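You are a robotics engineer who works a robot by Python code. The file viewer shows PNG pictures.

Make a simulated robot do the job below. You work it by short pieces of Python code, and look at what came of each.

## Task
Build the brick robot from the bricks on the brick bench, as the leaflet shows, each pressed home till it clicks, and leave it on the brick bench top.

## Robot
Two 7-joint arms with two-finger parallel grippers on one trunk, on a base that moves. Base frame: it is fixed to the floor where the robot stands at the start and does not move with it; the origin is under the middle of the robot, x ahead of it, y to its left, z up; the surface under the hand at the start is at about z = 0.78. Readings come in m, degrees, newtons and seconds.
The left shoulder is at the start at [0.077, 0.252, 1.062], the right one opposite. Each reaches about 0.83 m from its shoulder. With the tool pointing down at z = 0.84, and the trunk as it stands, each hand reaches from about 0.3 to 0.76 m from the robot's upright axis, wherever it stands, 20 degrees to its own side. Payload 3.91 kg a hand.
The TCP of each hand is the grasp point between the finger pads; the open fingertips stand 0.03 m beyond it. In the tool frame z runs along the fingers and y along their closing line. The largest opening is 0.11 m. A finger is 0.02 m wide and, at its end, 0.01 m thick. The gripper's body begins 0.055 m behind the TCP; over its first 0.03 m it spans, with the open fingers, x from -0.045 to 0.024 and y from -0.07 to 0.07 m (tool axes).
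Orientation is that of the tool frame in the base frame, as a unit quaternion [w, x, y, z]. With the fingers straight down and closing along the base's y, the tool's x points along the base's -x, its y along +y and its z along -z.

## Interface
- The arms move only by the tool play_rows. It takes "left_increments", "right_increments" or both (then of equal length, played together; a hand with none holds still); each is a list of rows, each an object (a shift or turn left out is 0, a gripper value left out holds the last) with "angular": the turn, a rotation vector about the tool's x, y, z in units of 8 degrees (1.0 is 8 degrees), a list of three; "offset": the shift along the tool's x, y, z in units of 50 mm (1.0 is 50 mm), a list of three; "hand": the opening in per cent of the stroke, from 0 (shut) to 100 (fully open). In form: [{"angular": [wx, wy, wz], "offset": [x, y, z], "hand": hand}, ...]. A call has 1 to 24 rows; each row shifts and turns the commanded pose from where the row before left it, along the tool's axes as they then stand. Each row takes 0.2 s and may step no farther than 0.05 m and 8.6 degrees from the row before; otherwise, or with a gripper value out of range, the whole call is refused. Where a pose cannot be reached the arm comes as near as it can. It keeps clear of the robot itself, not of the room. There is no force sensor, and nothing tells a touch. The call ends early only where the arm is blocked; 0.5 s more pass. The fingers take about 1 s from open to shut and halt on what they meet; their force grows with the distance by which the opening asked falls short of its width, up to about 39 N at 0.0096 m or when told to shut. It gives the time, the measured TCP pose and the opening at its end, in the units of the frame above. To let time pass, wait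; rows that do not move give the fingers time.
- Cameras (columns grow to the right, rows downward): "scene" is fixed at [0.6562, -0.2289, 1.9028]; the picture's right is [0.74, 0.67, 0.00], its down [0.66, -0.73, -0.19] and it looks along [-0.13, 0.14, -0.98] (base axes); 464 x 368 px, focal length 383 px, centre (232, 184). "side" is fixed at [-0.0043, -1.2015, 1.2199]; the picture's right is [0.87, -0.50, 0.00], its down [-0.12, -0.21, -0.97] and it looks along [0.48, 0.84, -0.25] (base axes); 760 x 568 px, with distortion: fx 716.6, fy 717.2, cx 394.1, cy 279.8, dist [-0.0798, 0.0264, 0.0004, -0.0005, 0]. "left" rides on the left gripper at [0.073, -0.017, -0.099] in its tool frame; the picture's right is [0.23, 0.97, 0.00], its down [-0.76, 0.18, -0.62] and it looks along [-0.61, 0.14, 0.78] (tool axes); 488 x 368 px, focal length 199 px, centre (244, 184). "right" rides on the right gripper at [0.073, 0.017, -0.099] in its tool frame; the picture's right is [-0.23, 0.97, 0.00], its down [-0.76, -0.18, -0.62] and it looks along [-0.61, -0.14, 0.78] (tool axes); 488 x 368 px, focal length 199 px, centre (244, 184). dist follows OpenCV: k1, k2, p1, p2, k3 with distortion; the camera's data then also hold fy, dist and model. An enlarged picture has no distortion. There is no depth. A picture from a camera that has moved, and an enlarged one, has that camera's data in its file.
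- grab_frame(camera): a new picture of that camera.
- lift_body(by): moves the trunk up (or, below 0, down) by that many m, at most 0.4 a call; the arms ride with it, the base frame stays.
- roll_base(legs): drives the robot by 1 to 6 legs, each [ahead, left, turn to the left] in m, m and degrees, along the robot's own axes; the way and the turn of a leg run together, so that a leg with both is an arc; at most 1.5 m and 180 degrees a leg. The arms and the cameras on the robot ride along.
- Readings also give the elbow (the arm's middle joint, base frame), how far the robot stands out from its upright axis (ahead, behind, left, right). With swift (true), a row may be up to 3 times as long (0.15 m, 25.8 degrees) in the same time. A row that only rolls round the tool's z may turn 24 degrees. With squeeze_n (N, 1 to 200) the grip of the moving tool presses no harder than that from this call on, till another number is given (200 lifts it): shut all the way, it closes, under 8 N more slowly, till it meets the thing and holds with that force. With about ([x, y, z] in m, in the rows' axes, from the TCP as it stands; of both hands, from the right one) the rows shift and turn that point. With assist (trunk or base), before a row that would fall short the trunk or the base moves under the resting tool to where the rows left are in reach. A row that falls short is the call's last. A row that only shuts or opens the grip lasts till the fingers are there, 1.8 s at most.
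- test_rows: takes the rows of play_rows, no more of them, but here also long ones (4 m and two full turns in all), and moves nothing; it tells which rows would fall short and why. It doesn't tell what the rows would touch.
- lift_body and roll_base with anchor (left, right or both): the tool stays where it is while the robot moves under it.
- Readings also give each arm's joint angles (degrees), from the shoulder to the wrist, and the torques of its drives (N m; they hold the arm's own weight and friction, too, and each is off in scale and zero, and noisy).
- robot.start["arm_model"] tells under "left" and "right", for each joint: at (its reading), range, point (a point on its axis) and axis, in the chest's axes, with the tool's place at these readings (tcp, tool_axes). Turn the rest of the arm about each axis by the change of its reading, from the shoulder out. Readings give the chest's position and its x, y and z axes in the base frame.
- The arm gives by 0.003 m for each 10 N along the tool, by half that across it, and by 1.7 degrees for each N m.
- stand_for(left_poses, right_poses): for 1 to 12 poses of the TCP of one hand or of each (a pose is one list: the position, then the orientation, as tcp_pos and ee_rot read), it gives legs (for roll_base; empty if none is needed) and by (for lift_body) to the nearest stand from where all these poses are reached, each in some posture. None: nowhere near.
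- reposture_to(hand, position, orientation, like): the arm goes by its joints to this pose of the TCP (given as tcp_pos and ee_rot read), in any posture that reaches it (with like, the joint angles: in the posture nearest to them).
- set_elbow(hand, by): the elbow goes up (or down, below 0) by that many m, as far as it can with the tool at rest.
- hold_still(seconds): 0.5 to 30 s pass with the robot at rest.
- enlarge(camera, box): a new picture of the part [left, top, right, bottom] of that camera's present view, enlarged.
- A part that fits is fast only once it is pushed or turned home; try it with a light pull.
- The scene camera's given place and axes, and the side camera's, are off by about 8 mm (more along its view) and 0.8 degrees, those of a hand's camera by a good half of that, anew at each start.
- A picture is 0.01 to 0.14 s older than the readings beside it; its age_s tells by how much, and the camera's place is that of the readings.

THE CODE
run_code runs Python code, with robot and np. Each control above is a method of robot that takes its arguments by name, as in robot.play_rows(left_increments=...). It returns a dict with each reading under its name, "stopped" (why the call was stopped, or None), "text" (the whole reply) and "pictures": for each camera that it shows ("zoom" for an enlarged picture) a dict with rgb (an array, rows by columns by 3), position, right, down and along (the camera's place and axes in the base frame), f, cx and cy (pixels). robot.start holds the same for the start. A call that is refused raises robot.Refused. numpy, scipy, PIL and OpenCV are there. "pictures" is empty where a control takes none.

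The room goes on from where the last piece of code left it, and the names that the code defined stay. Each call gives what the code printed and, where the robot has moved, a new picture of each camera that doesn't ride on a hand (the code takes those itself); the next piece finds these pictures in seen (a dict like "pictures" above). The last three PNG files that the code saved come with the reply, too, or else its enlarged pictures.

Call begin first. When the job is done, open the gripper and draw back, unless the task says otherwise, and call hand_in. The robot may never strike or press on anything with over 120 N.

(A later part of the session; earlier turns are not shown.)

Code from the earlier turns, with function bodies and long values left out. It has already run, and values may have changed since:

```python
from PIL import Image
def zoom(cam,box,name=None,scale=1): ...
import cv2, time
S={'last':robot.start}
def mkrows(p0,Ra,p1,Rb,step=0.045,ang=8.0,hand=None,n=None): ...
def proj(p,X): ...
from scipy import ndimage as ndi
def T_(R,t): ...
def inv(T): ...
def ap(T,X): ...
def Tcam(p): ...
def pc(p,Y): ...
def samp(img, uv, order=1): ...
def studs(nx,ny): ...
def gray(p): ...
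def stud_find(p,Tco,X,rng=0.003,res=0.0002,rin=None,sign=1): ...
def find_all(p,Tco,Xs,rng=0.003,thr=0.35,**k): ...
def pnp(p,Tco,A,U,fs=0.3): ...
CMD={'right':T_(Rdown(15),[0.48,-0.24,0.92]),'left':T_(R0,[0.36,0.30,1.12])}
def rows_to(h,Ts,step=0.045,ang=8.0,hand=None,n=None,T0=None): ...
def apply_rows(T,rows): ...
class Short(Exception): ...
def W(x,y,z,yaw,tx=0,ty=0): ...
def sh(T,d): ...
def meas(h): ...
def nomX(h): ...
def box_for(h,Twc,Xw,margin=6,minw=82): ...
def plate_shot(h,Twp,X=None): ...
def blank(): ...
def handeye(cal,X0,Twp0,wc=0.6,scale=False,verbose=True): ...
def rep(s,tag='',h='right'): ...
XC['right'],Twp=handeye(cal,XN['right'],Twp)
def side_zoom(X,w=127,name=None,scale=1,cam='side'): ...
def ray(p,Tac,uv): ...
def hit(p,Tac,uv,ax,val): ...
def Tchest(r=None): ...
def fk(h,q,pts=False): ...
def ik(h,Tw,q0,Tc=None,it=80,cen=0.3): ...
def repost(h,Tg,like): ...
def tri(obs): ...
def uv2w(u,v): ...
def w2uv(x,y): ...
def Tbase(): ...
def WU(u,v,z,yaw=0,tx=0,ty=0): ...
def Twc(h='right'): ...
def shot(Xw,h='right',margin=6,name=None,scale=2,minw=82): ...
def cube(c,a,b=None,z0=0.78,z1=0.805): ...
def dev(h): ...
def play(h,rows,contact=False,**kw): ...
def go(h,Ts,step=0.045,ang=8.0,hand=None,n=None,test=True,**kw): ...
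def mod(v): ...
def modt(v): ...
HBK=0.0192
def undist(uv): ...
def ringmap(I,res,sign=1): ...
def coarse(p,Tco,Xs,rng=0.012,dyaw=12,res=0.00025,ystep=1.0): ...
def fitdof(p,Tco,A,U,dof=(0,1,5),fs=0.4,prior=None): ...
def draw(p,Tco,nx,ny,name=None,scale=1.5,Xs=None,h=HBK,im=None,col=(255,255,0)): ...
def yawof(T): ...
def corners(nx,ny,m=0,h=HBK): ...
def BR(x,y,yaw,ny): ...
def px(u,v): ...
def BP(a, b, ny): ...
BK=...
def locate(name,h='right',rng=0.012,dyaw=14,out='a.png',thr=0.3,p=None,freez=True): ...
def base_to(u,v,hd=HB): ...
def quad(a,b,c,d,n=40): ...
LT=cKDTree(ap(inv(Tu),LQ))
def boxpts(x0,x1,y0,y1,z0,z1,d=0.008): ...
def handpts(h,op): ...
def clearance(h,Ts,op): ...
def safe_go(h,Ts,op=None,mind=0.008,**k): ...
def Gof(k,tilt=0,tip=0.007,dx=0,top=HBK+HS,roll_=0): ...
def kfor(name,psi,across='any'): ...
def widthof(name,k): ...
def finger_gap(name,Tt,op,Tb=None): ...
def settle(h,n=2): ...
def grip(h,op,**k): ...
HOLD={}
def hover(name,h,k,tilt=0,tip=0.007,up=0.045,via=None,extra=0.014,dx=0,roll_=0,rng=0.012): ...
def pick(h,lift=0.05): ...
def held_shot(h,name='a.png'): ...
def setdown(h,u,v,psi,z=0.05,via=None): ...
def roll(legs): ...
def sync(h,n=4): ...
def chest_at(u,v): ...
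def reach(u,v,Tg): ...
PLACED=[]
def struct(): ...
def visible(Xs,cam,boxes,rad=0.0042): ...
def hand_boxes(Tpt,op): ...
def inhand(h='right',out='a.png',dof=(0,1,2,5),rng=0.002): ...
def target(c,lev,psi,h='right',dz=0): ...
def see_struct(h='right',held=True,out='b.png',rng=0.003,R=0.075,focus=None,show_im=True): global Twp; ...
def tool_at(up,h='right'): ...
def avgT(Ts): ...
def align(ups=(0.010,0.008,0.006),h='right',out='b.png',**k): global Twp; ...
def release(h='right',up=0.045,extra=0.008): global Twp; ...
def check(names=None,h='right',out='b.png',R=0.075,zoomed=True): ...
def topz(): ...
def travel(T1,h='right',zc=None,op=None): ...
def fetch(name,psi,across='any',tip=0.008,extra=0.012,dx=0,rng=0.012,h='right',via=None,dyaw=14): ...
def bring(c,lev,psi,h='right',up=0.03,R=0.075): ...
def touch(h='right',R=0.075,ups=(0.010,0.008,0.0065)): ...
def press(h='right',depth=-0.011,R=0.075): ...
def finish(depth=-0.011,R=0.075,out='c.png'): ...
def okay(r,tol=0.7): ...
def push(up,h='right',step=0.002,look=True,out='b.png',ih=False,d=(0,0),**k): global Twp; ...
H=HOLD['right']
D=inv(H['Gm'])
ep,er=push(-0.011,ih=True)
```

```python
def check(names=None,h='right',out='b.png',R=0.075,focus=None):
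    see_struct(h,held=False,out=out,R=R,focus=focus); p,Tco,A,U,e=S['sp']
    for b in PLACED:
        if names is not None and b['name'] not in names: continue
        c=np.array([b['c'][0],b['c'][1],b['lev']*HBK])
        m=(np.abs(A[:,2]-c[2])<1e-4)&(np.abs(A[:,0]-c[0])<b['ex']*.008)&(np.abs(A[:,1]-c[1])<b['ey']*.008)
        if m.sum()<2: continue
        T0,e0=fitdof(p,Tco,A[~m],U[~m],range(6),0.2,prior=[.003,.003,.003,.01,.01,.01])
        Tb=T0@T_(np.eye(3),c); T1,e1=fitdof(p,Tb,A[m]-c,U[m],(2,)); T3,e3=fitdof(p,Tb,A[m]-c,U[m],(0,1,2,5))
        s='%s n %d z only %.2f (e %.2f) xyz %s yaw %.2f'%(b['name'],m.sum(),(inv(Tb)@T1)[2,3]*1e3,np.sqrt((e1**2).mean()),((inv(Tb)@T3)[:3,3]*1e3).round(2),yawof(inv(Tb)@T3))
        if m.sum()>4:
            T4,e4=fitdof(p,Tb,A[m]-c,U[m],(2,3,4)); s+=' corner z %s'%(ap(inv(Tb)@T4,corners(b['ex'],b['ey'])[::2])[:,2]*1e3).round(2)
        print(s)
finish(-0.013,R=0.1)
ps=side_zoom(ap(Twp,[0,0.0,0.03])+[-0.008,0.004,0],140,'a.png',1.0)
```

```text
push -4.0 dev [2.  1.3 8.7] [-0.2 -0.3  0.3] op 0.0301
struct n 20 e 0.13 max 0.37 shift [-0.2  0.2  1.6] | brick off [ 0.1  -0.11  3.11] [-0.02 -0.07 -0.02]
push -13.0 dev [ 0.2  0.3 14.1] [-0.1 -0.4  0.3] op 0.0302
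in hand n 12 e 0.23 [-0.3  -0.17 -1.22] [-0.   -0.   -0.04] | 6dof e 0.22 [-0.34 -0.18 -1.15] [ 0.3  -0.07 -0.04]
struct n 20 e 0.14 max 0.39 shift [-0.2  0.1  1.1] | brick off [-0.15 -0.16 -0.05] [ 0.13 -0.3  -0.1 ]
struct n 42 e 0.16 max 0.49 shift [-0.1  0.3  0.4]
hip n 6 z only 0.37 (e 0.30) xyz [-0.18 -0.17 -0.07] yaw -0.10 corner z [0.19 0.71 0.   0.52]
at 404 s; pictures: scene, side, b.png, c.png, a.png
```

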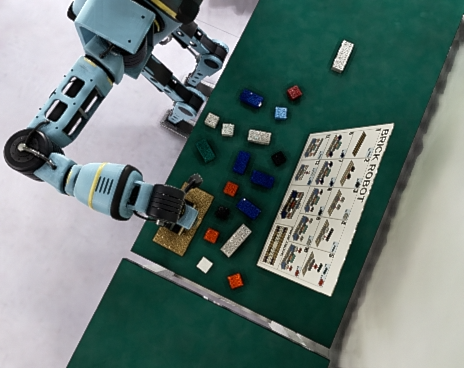

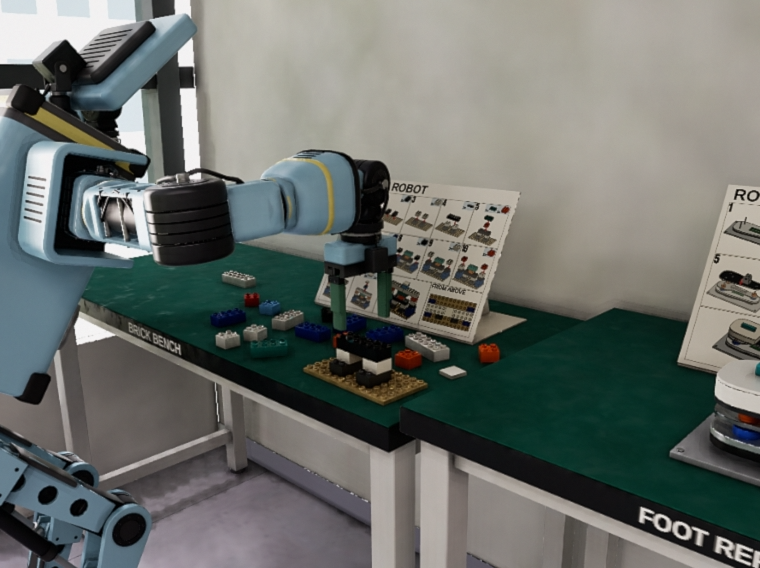

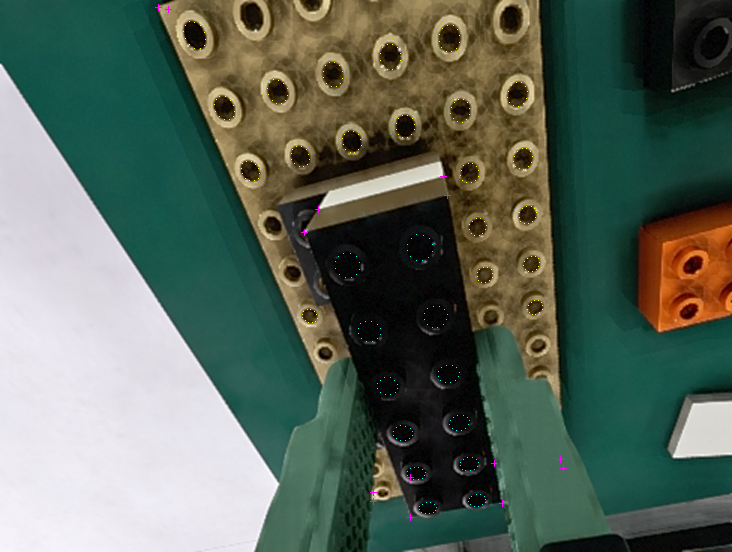

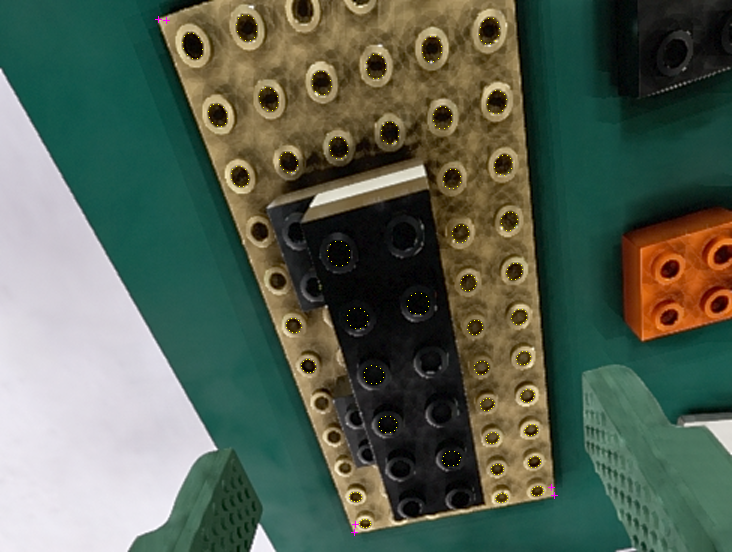

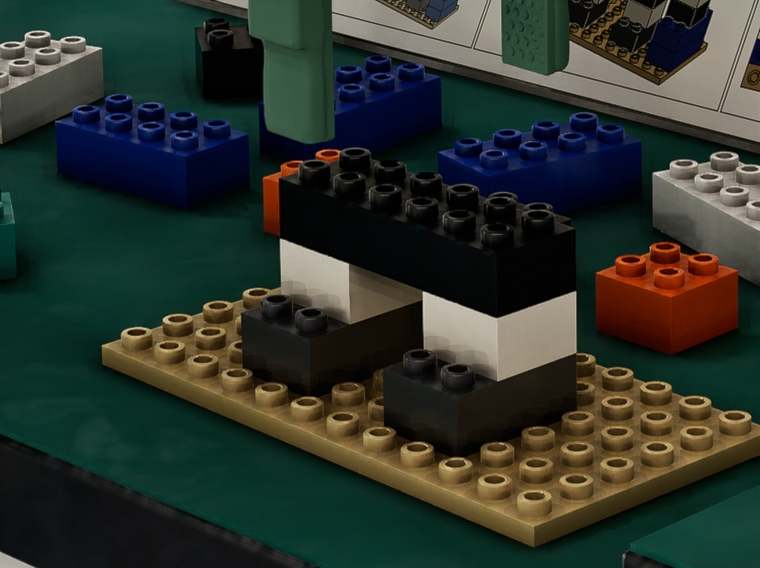

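```python
def model_gap(h,Ts,op,held=False):
    HPt=handpts(h,op); T0=CMD[h]; d=9; _,boxes=struct()
    for T1 in Ts:
        T=T0
        for r in mkrows(T0[:3,3],T0[:3,:3],T1[:3,3],T1[:3,:3],0.01,6):
            T=apply_rows(T,[r]); P=ap(inv(Twp)@T,HPt)
            for _,lo,hi in boxes: d=min(d,np.linalg.norm(np.maximum(np.maximum(lo-P,P-hi),0),axis=1).min())
        T0=T1
    return round(d,4)
def safe_go(h,Ts,op=None,mind=0.008,**k):
    if isinstance(Ts,np.ndarray): Ts=[Ts]
    o=max(op or 0,S['last'][h+'_opening'])
    c=clearance(h,Ts,o); m=model_gap(h,Ts,o)
    if min(c)<0.03 or m<0.012: print('clearance leaflet/wall/forearm',[float(x) for x in c],'model',m)
    if min(c)<mind or m<0.004: raise Short('clear')
    if op is not None: k['hand']=op/0.11*100
    return go(h,Ts,**k)
def grasp_ok(name,psi,across='any',tip=0.008,extra=0.012,dx=0):
    k,ps_=kfor(name,psi,across); op=widthof(name,k)+extra; Tg=BK[name]['T']@Gof(k,0,tip,dx); _,boxes=struct()
    P=ap(Tg,handpts('right',op+0.025)); Q=ap(inv(Twp),P); m=min(np.linalg.norm(np.maximum(np.maximum(lo-Q,Q-hi),0),axis=1).min() for _,lo,hi in boxes)
    q,e,mg,el=ik('right',Tg,S['last']['right_joint angles'])
    print(name,'psi %.0f'%ps_,'finger',finger_gap(name,Tg,op),'model %.3f leaflet %.3f ik %.4f margin %.0f'%(m,LT.query(P)[0].min(),e,mg))
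    return m
assert grasp_ok('o2',0)>0.01
fetch('o2',0,tip=0.0085); bring((0,0),4,0,R=0.085); okay(touch(R=0.085)); finish(R=0.085)
ps=side_zoom(ap(Twp,[0,0.0,0.04])+[-0.008,0.004,0],150,'a.png',1.0)
```

```text
o2 psi 0 finger (np.float64(0.0225), 'b1') model 0.061 leaflet 0.137 ik 0.0000 margin 29
o2 k 0 psi 0 finger gap (np.float64(0.0225), 'b1')
o2 coarse 1.00 n 4 sc 0.83 e 0.11 pos [531.4177 -91.571  801.8256] yaw 17.46 moved [ 0.2757 -0.3945 -1.3744]
closed on 0.0304 dev (array([-0.9177, -1.029 , -0.0256]), array([ 0.0174, -0.1133,  0.033 ]))
lifted 0.0304
in hand n 4 e 0.71 [ 0.64 -0.13 -1.  ] [0.   0.   0.02] | 6dof e 0.28 [ 0.18 -0.21 -0.37] [-0.43 -1.87 -0.15]
target footprint x,y studs 2 2
struct n 36 e 0.18 max 0.58 shift [-1.  -0.5 -0.8] | brick off [ 1.4  -0.07 30.79] [ 0.39  0.28 -0.03]
struct n 34 e 0.16 max 0.51 shift [ 1.   0.7 -0.1] | brick off [-0.98 -0.61 10.08] [-0.05  0.02 -0.02]
struct n 35 e 0.18 max 0.61 shift [ 0.6 -0.6  0.5] | brick off [-0.6   0.72  7.52] [-0.06  0.01 -0.02]
struct n 35 e 0.22 max 0.72 shift [0.1 0.3 0. ] | brick off [-0.19 -0.22  6.5 ] [-0.05 -0.07 -0.01]
push 2.0 dev [ 0.6 -0.1  2.7] [-0.1 -0.1  0.2] op 0.0304
struct n 32 e 0.18 max 0.62 shift [-0.3  0.1  1.6] | brick off [ 0.27 -0.02  3.18] [-0.07 -0.01  0.13]
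push -4.0 dev [0.6 0.2 6. ] [-0.2 -0.1  0.1] op 0.0304
struct n 30 e 0.17 max 0.50 shift [-0.3  0.2  2.1] | brick off [ 0.28  0.03 -0.1 ] [-0.21 -0.04  0.08]
push -11.0 dev [ 0.6  0.2 12.9] [-0.2 -0.1  0.1] op 0.0304
in hand n 4 e 0.61 [ 0.75 -0.11 -1.22] [0.   0.   0.03] | 6dof e 0.28 [ 0.34 -0.19 -0.64] [-0.42 -1.53 -0.16]
struct n 31 e 0.21 max 0.61 shift [-0.4  0.2  2.1] | brick off [ 0.15 -0.01  0.06] [-0.19 -0.09  0.05]
struct n 32 e 0.23 max 0.67 shift [-0.2 -0.2  0.3]
o2 n 4 z only 0.46 (e 0.23) xyz [0.15 0.05 0.18] yaw -0.07
at 427 s; pictures: scene, side, b.png, c.png, a.png
```

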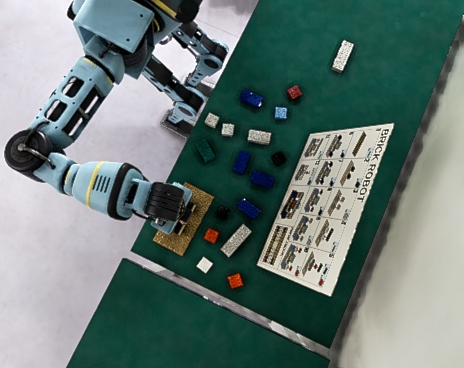

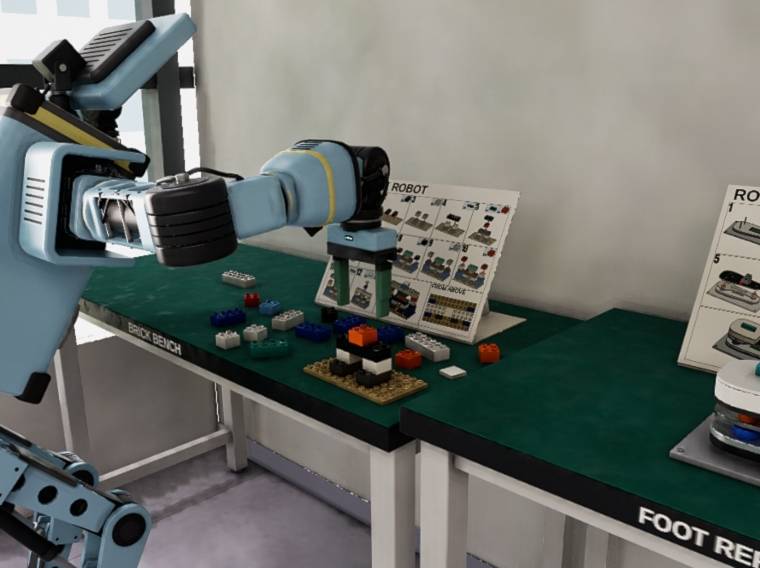

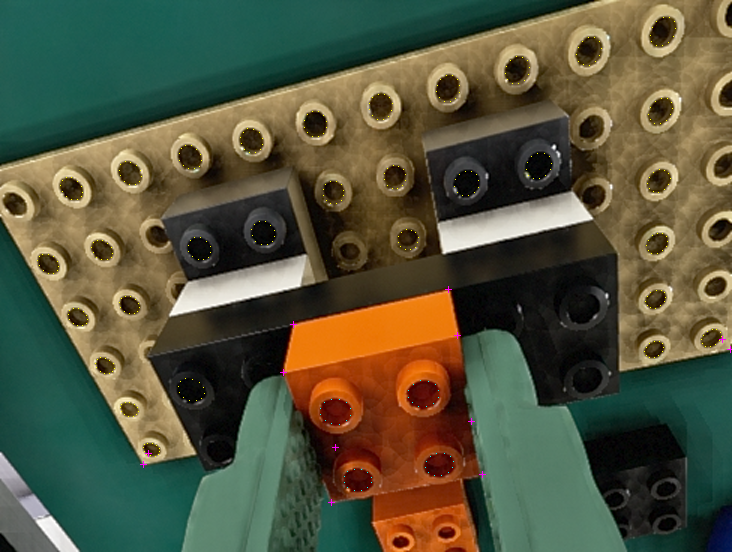

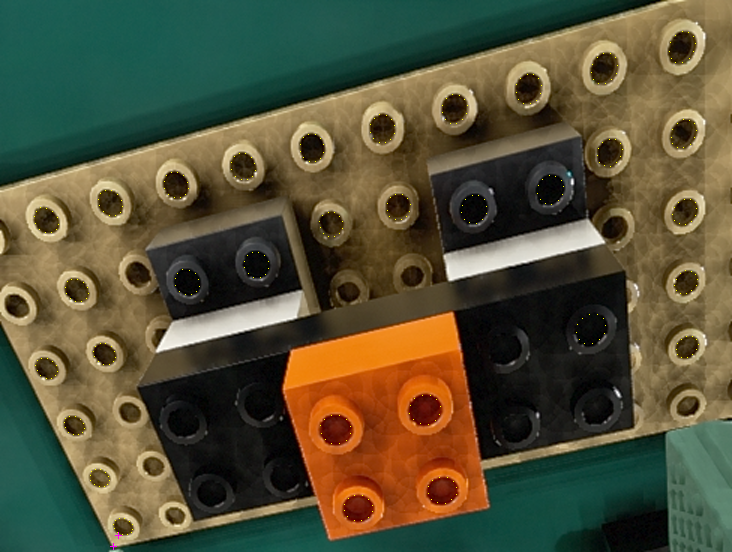

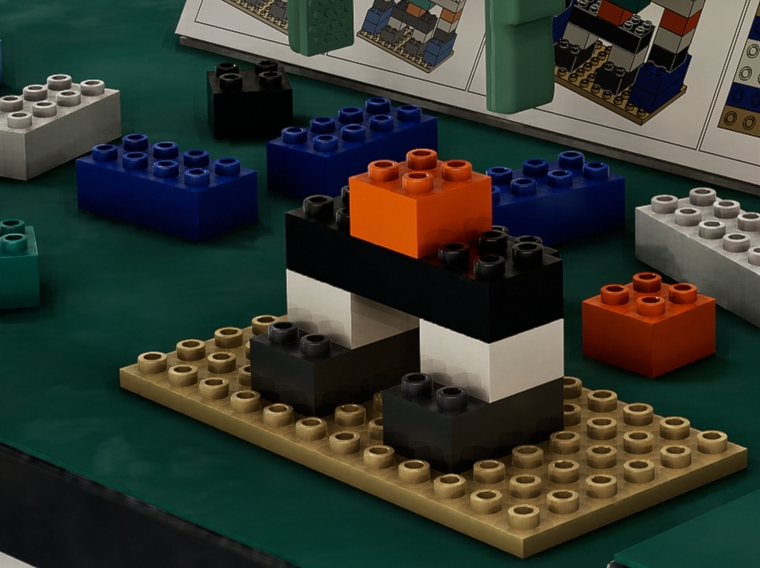

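```python
pa=zoom('side',[445,190,525,265]); pb=zoom('side',[225,270,345,360])
Image.fromarray(np.hstack([pa['rgb'],pb['rgb']])).save('a.png')
def reds(im):
    f=im.astype(float); m=(f[...,0]>70)&(f[...,0]>2.0*f[...,1]); lab,n=ndi.label(ndi.binary_opening(m,iterations=2))
    for i in range(1,n+1):
        k=lab==i
        if k.sum()>250: c=np.median(f[k],0); print(np.round(ndi.center_of_mass(k))[::-1],k.sum(),c,(c/c[0]).round(2))
reds(pa['rgb']); print(); reds(pb['rgb']); print(); reds(ps['rgb'])
```

```text
[533. 154.] 1980 [111.  32.   6.] [1.   0.29 0.05]
[404. 269.] 263 [122.  38.   9.] [1.   0.31 0.07]
[383. 273.] 456 [109.  31.   6.] [1.   0.28 0.06]
[426. 480.] 1999 [109.  30.   6.] [1.   0.28 0.06]
[213. 528.] 535 [89. 22.  4.] [1.   0.25 0.04]

[164. 174.] 2265 [93.  9.  7.] [1.   0.1  0.08]

[610.  12.] 355 [84. 21.  4.] [1.   0.25 0.05]
[673.  22.] 382 [87. 22.  4.] [1.   0.25 0.05]
[419. 204.] 11199 [160.  49.   2.] [1.   0.31 0.01]
[652. 322.] 8539 [101.  24.   1.] [1.   0.24 0.01]
at 427 s; pictures: a.png
```

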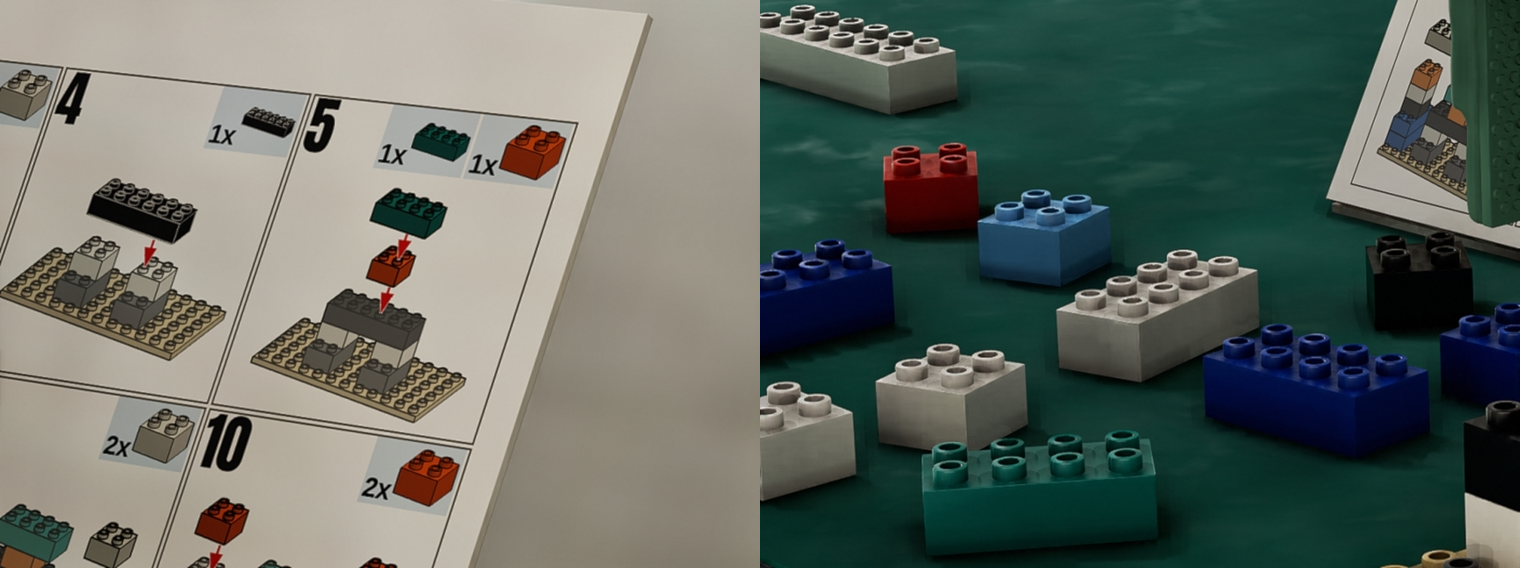

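```python
safe_go('right',WU(0.45,-0.25,0.99,0)); base_to(-0.01,0.0)
repost('right',WU(0.40,-0.30,0.98,0),S['last']['right_joint angles'])
for n in ['teal','w1','w2','b1','b2','b3','k1','w24']: BK[n]['T'][:3,3]+=[0.002,-0.004,0]
for n,psi,ac in [('teal',-35,'width'),('b1',0,'length'),('b2',90,'length'),('b2',-90,'length'),('b3',75,'length'),('b3',-105,'length'),('b4',88,'length'),('b4',-92,'length')]: grasp_ok(n,psi,ac)
fetch('teal',-35,'width'); bring((0,0),5,-90,R=0.11); okay(touch(R=0.11))
```

```text
base None [-0.0123, 0.001, 17.3] [-0.0114  0.0046]
sync right [-0.5  1.   0.8] [-0.11 -0.05  0.03]
None [118.9, 64.8, -66.7, 124.0, 100.7, -108.0, 60.3] [0.3799, -0.4439, 1.0696]
 t 434.0 [ 470.4 -167.7  978.4] [-0.35  0.   17.49] 0.0813
teal psi -35 finger (np.float64(0.0377), 'w2') model 0.090 leaflet 0.219 ik 0.0000 margin 11
b1 psi 1 finger (np.float64(0.0254), 'w24') model 0.115 leaflet 0.141 ik 0.0000 margin 30
b2 psi 92 finger (np.float64(0.0138), 'b1') model 0.127 leaflet 0.015 ik 0.0000 margin 29
b2 psi -88 finger (np.float64(0.0138), 'b1') model 0.133 leaflet 0.015 ik 0.0000 margin 28
b3 psi 75 finger (np.float64(0.0273), 'k2') model 0.083 leaflet 0.020 ik 0.0000 margin 29
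b3 psi -105 finger (np.float64(0.0273), 'k2') model 0.076 leaflet 0.020 ik 0.0000 margin 23
b4 psi 88 finger (np.float64(0.033), 'lb') model 0.271 leaflet 0.143 ik 0.0000 margin 31
b4 psi -92 finger (np.float64(0.033), 'lb') model 0.323 leaflet 0.143 ik 0.0236 margin 0
teal k 3 psi -35 finger gap (np.float64(0.0377), 'w2')
teal coarse 1.08 n 8 sc 0.88 e 0.07 pos [397.4642 -56.2506 803.1361] yaw 71.30 moved [ 2.4142  1.4994 -0.0639]
closed on 0.0301 dev (array([-0.8642, -0.0494, -0.1361]), array([ 0.1317,  0.0945, -0.1855]))
lifted 0.0301
in hand n 8 e 0.24 [ 0.22  0.01 -1.46] [-0.    0.   -0.17] | 6dof e 0.19 [ 0.01 -0.04 -1.14] [-0.02 -0.37 -0.22]
target footprint x,y studs 2 4
struct n 28 e 0.13 max 0.43 shift [0.2 0.8 2.2] | brick off [-0.47 -0.95 27.78] [ 0.07 -0.16 -0.13]
struct n 27 e 0.15 max 0.51 shift [ 0.1 -0.1 -0.2] | brick off [-0.07 -0.06 10.17] [ 0.08  0.04 -0.19]
struct n 27 e 0.13 max 0.36 shift [ 0.4  0.2 -0.2] | brick off [-0.22 -0.24  8.15] [0.05 0.15 0.13]
struct n 24 e 0.11 max 0.28 shift [ 0.3  0.1 -0.2] | brick off [-0.04 -0.22  6.66] [0.07 0.22 0.12]
push 2.0 dev [ 0.5 -2.2  1.1] [0.1 0.  0. ] op 0.0301
struct n 25 e 0.14 max 0.58 shift [ 0.  -0.3 -0.5] | brick off [-0.    0.25  3.63] [0.04 0.02 0.07]
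at 449 s; pictures: scene, side, a.png, b.png
```

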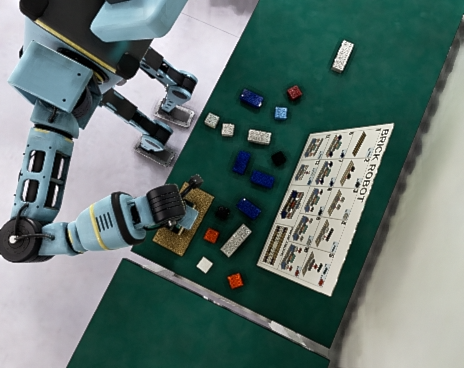

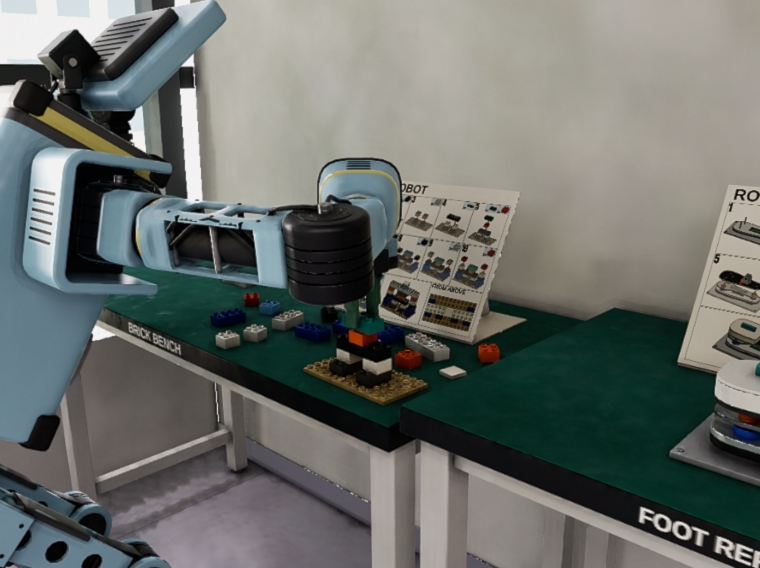

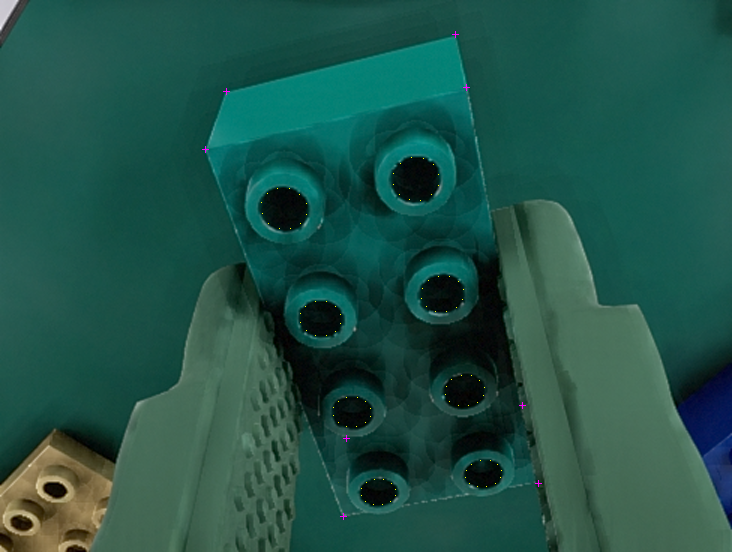

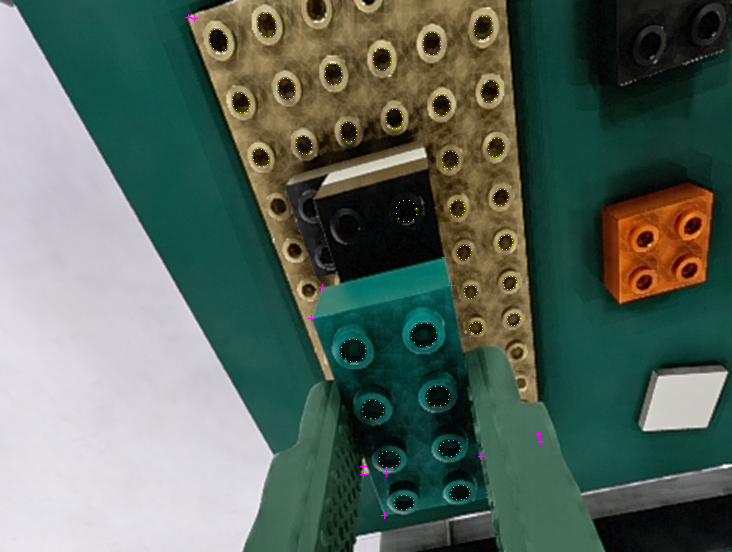

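```python
finish(R=0.11)
safe_go('right',[sh(CMD['right'],[0,0,0.02]),W(0.47,0.03,0.97,-22),W(0.45,0.03,0.87,-22)],op=0.075); settle('right')
ps=side_zoom([0.445,0.034,0.93],170,'a.png',1.3)
im=np.array(Image.open('a.png')); 
for X in [[-.045,-.057,-.055],[.024,-.057,-.055],[-.045,-.057,-.085],[.024,-.057,-.085],[0,-.048,.03],[.0707,.014,-.0868]]:
    q=proj(ps,ap(CMD['right'],X))*1.3; cv2.drawMarker(im,(int(q[0]),int(q[1])),(255,0,255),cv2.MARKER_CROSS,9,1)
Image.fromarray(im).save('a.png')
```

```text
push -4.0 dev [0.1 0.3 3.8] [-0.1 -0.1  0. ] op 0.0301
struct n 26 e 0.17 max 0.65 shift [-0.2 -0.2 -0.6] | brick off [0.09 0.3  0.4 ] [-0.09 -0.09  0.  ]
push -11.0 dev [ 0.1  0.3 10.7] [-0.1 -0.1  0. ] op 0.0301
in hand n 8 e 0.16 [ 0.26 -0.06 -1.46] [-0.    0.   -0.15] | 6dof e 0.11 [ 0.08 -0.1  -1.18] [-0.01 -0.31 -0.18]
struct n 26 e 0.17 max 0.59 shift [-0.3 -0.2 -0.7] | brick off [0.04 0.35 0.38] [-0.09 -0.11 -0.04]
struct n 43 e 0.13 max 0.37 shift [-0.2 -0.6 -0.3]
teal n 8 z only -0.19 (e 0.14) xyz [0.07 0.23 0.29] yaw -0.01 corner z [ 0.09 -0.37 -0.06 -0.52]
at 459 s; pictures: scene, side, b.png, c.png, a.png
```

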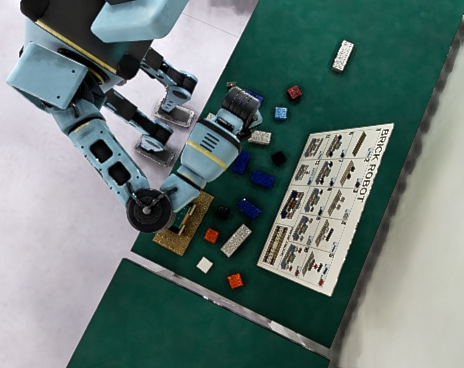

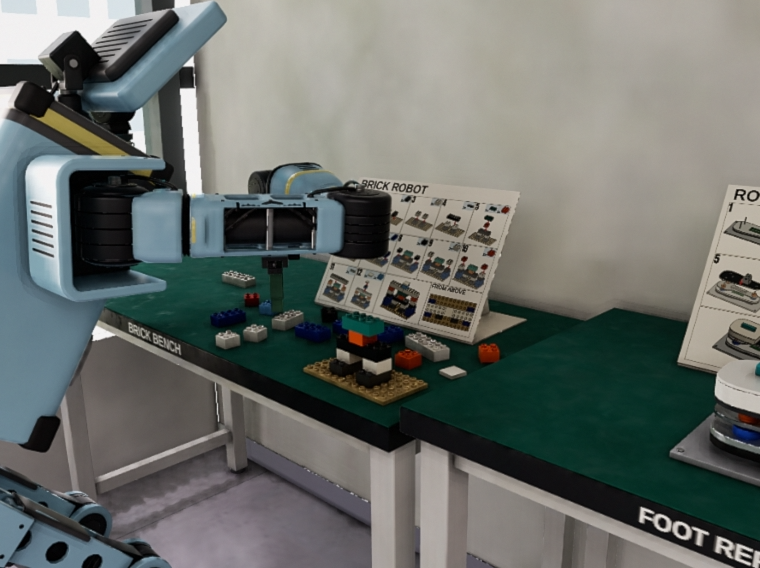

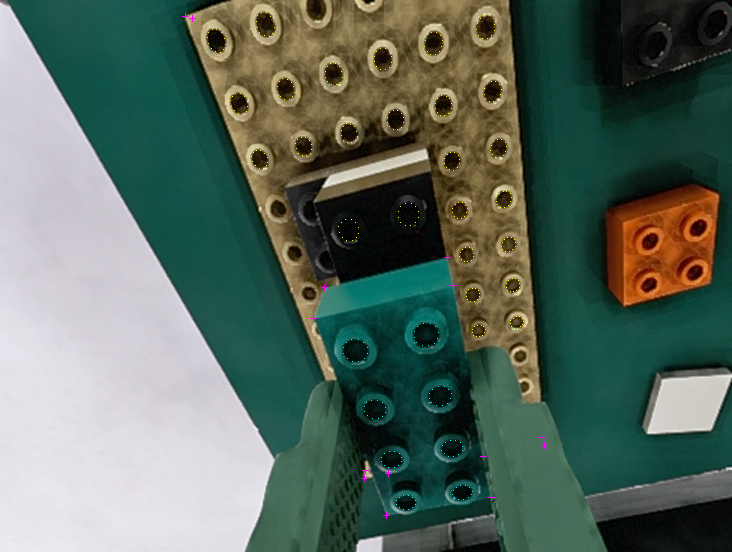

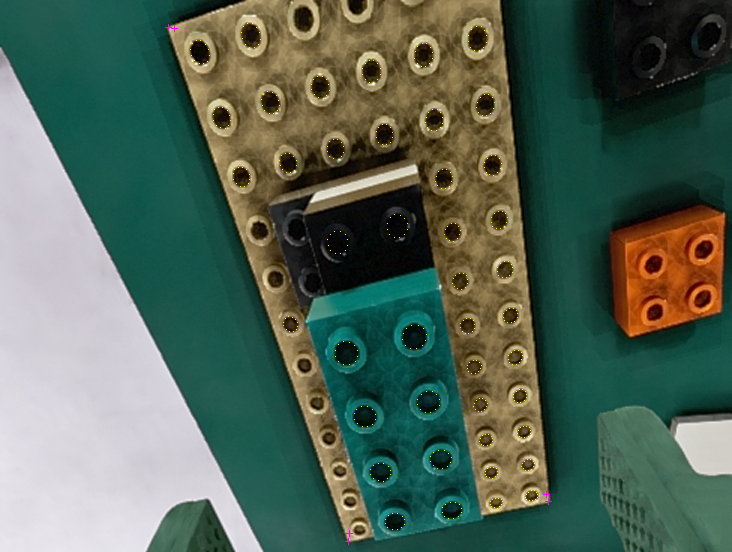

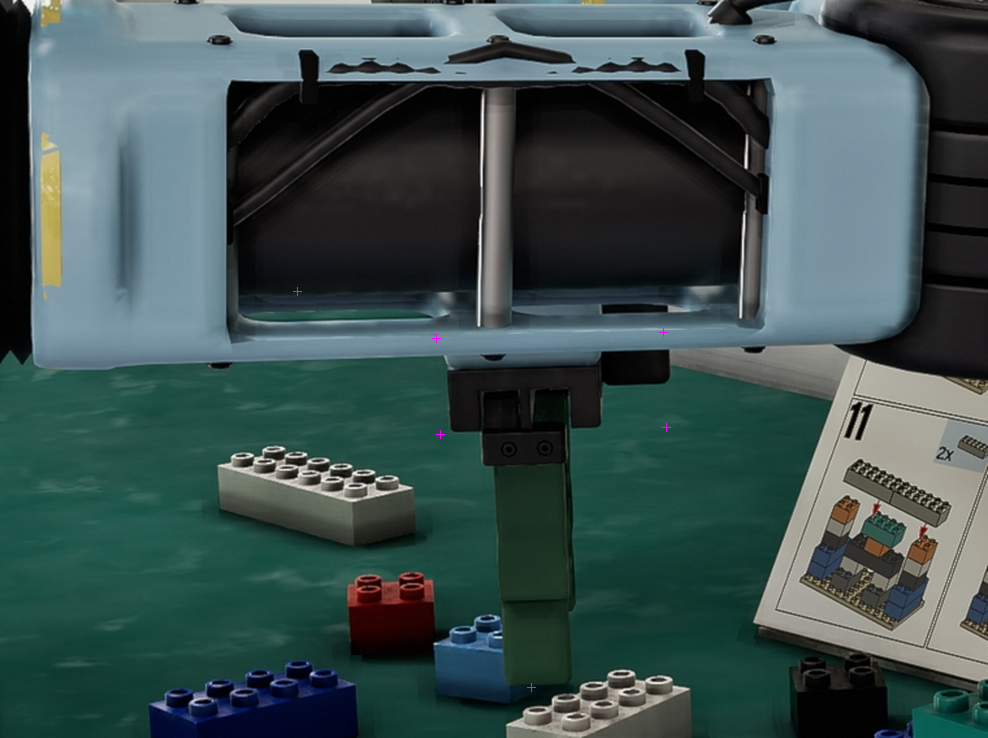

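```python
fetch('b1',0,'length',dx=0.003,tip=0.0085); bring((0,80),1,-90,up=0.035,R=0.11); see_struct(R=0.11);
print(model_gap('right',[tool_at(0)],0.075))
```

```text
b1 k 2 psi 1 finger gap (np.float64(0.0254), 'w24')
b1 coarse 1.05 n 8 sc 0.84 e 0.06 pos [501.711  -12.4497 804.004 ] yaw -158.32 moved [1.311  1.5503 0.804 ]
closed on 0.0625 dev (array([-0.5233, -0.2418, -2.104 ]), array([0.091 , 0.1341, 0.2165]))
lifted 0.0625
in hand n 8 e 0.34 [-0.57 -0.1   0.12] [-0.    0.    0.09] | 6dof e 0.17 [-0.65 -0.12  0.24] [ 0.03 -0.85  0.07]
target footprint x,y studs 4 2
struct n 15 e 0.10 max 0.30 shift [ 0.5 -1.2  0.8] | brick off [-0.58  1.15 34.27] [0.03 0.06 0.07]
struct n 15 e 0.09 max 0.20 shift [-0. -0. -0.] | brick off [-0.58  1.16 34.3 ] [0.04 0.06 0.08]
0.0065
at 472 s; pictures: scene, side, a.png, b.png
```

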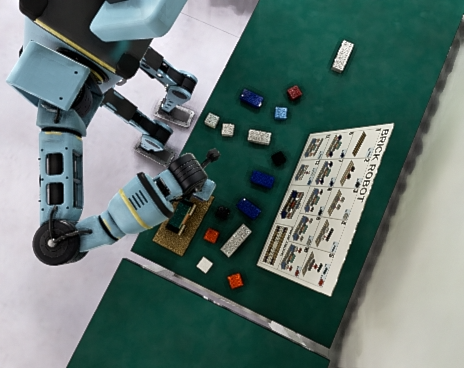

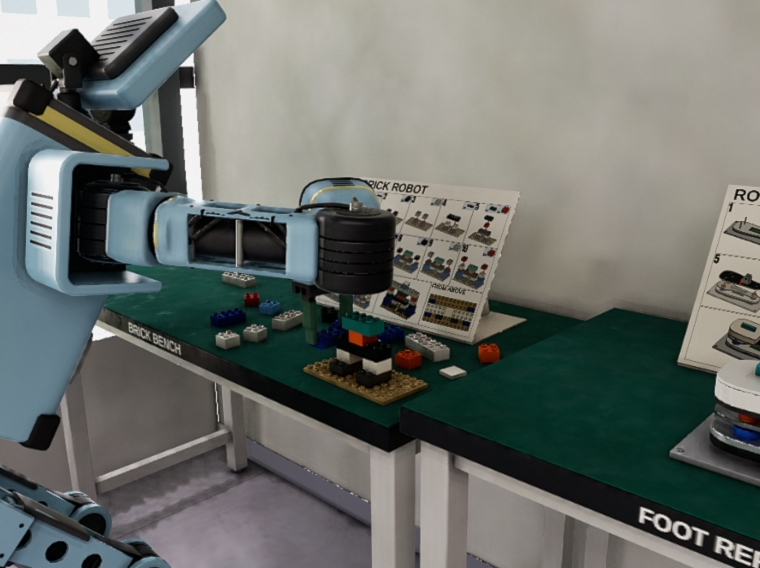

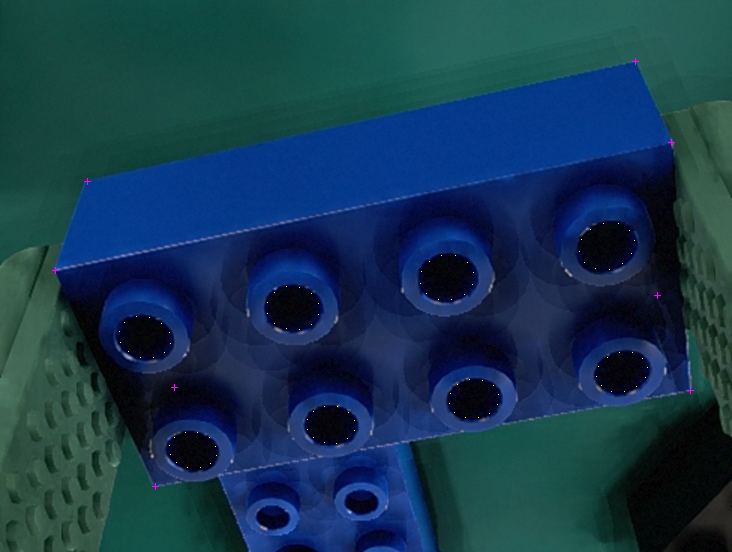

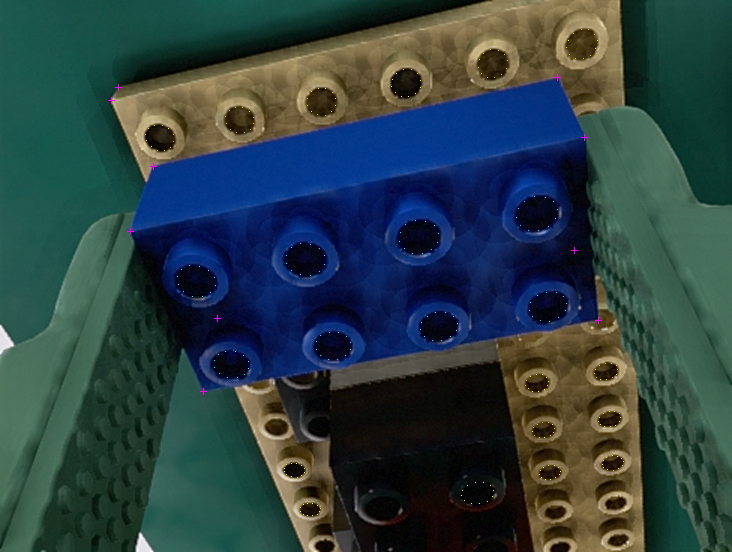

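```python
okay(touch(R=0.14,ups=(0.032,0.012,0.009,0.0065)))
```

```text
struct n 14 e 0.09 max 0.22 shift [-0.4 -0.   0.1] | brick off [ 0.32 -0.02 32.05] [0.12 0.08 0.07]
struct n 3 e 0.02 max 0.03 shift [ 0.1  0.8 -1. ] | brick off [-0.84 -0.71 12.36] [-0.44 -0.36  0.5 ]
struct n 4 e 0.03 max 0.05 shift [0.8 1.3 0.3] | brick off [-0.65 -1.34  8.62] [-0.07 -0.15 -0.12]
struct n 4 e 0.08 max 0.15 shift [ 0.9  0.7 -0.2] | brick off [-0.7  -0.73  6.22] [-0.37  0.18 -0.14]
push 2.0 dev [-0.3 -0.9  0.2] [-0.  -0.1  0.1] op 0.0625
struct n 6 e 0.11 max 0.26 shift [ 0.3  0.4 -1. ] | brick off [-0.02 -0.43  3.12] [-0.1   0.05 -0.24]
at 478 s; pictures: scene, side, b.png
```

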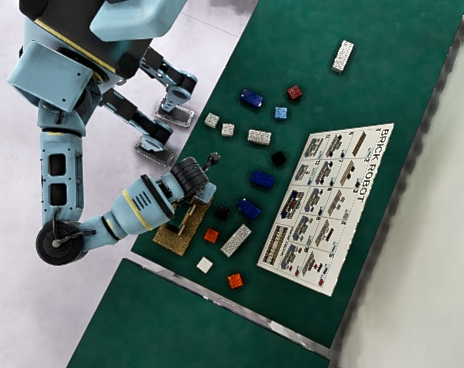

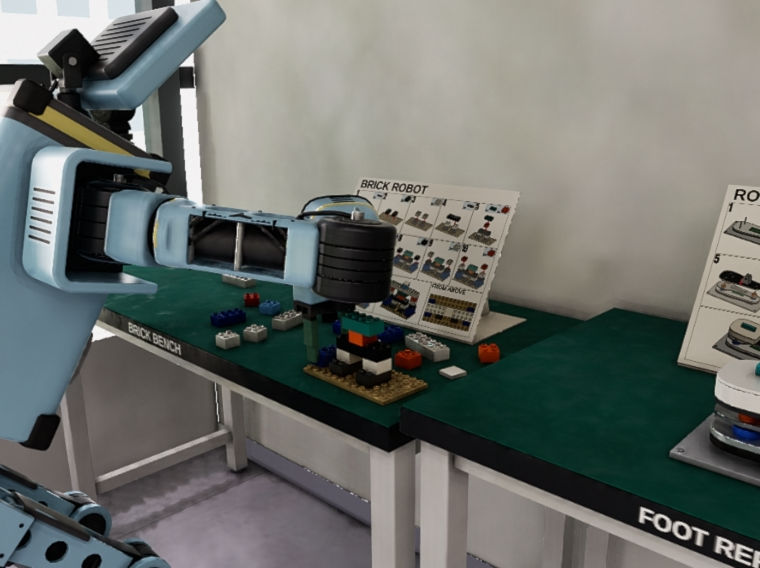

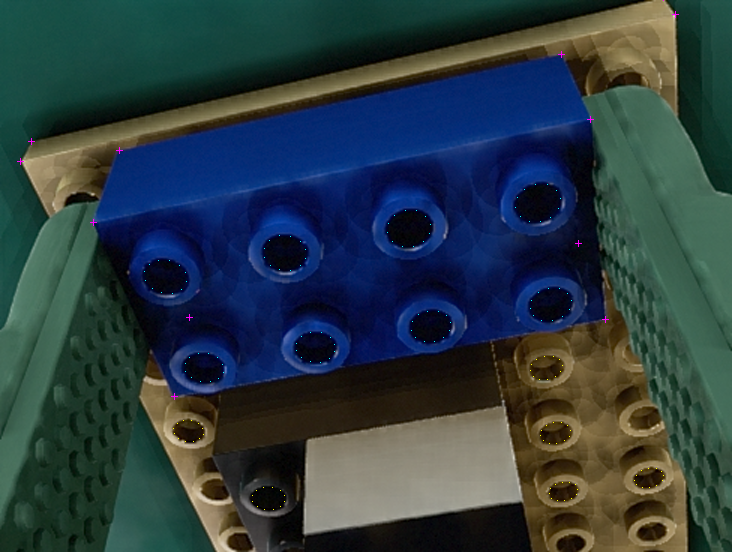

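```python
push(-0.004,R=0.14,out=None); ep,er=push(-0.010,R=0.14,out=None); ep,er=push(-0.014,R=0.14,ih=True)
ps=side_zoom(ap(Twp,[0,0.05,0.03])+[-0.008,0.004,0],127,'c.png',1.2)
```

```text
push -4.0 dev [-0.1 -1.1  6. ] [-0.1 -0.2  0.1] op 0.0625
struct n 5 e 0.09 max 0.18 shift [-0.   0.4 -0.7] | brick off [-0.24 -0.4   2.39] [-0.23 -0.26  0.17]
push -10.0 dev [-0.5 -0.5  8.8] [-0.2 -0.3  0.1] op 0.0625
struct n 4 e 0.08 max 0.14 shift [ 0.1  0.5 -0.7] | brick off [ 0.12 -0.51 -0.74] [-0.23 -0.02 -0.2 ]
push -14.0 dev [-0.4 -0.6 12.7] [-0.  -0.3  0.1] op 0.0625
in hand n 8 e 0.20 [-0.36 -0.12 -0.16] [ 0.   -0.    0.16] | 6dof e 0.08 [-0.43 -0.12 -0.07] [ 0.3  -0.39  0.3 ]
struct n 3 e 0.02 max 0.03 shift [ 0.1  0.4 -0.8] | brick off [ 0.03 -0.16 -0.29] [-0.08 -0.18 -0.19]
at 482 s; pictures: scene, side, a.png, b.png, c.png
```

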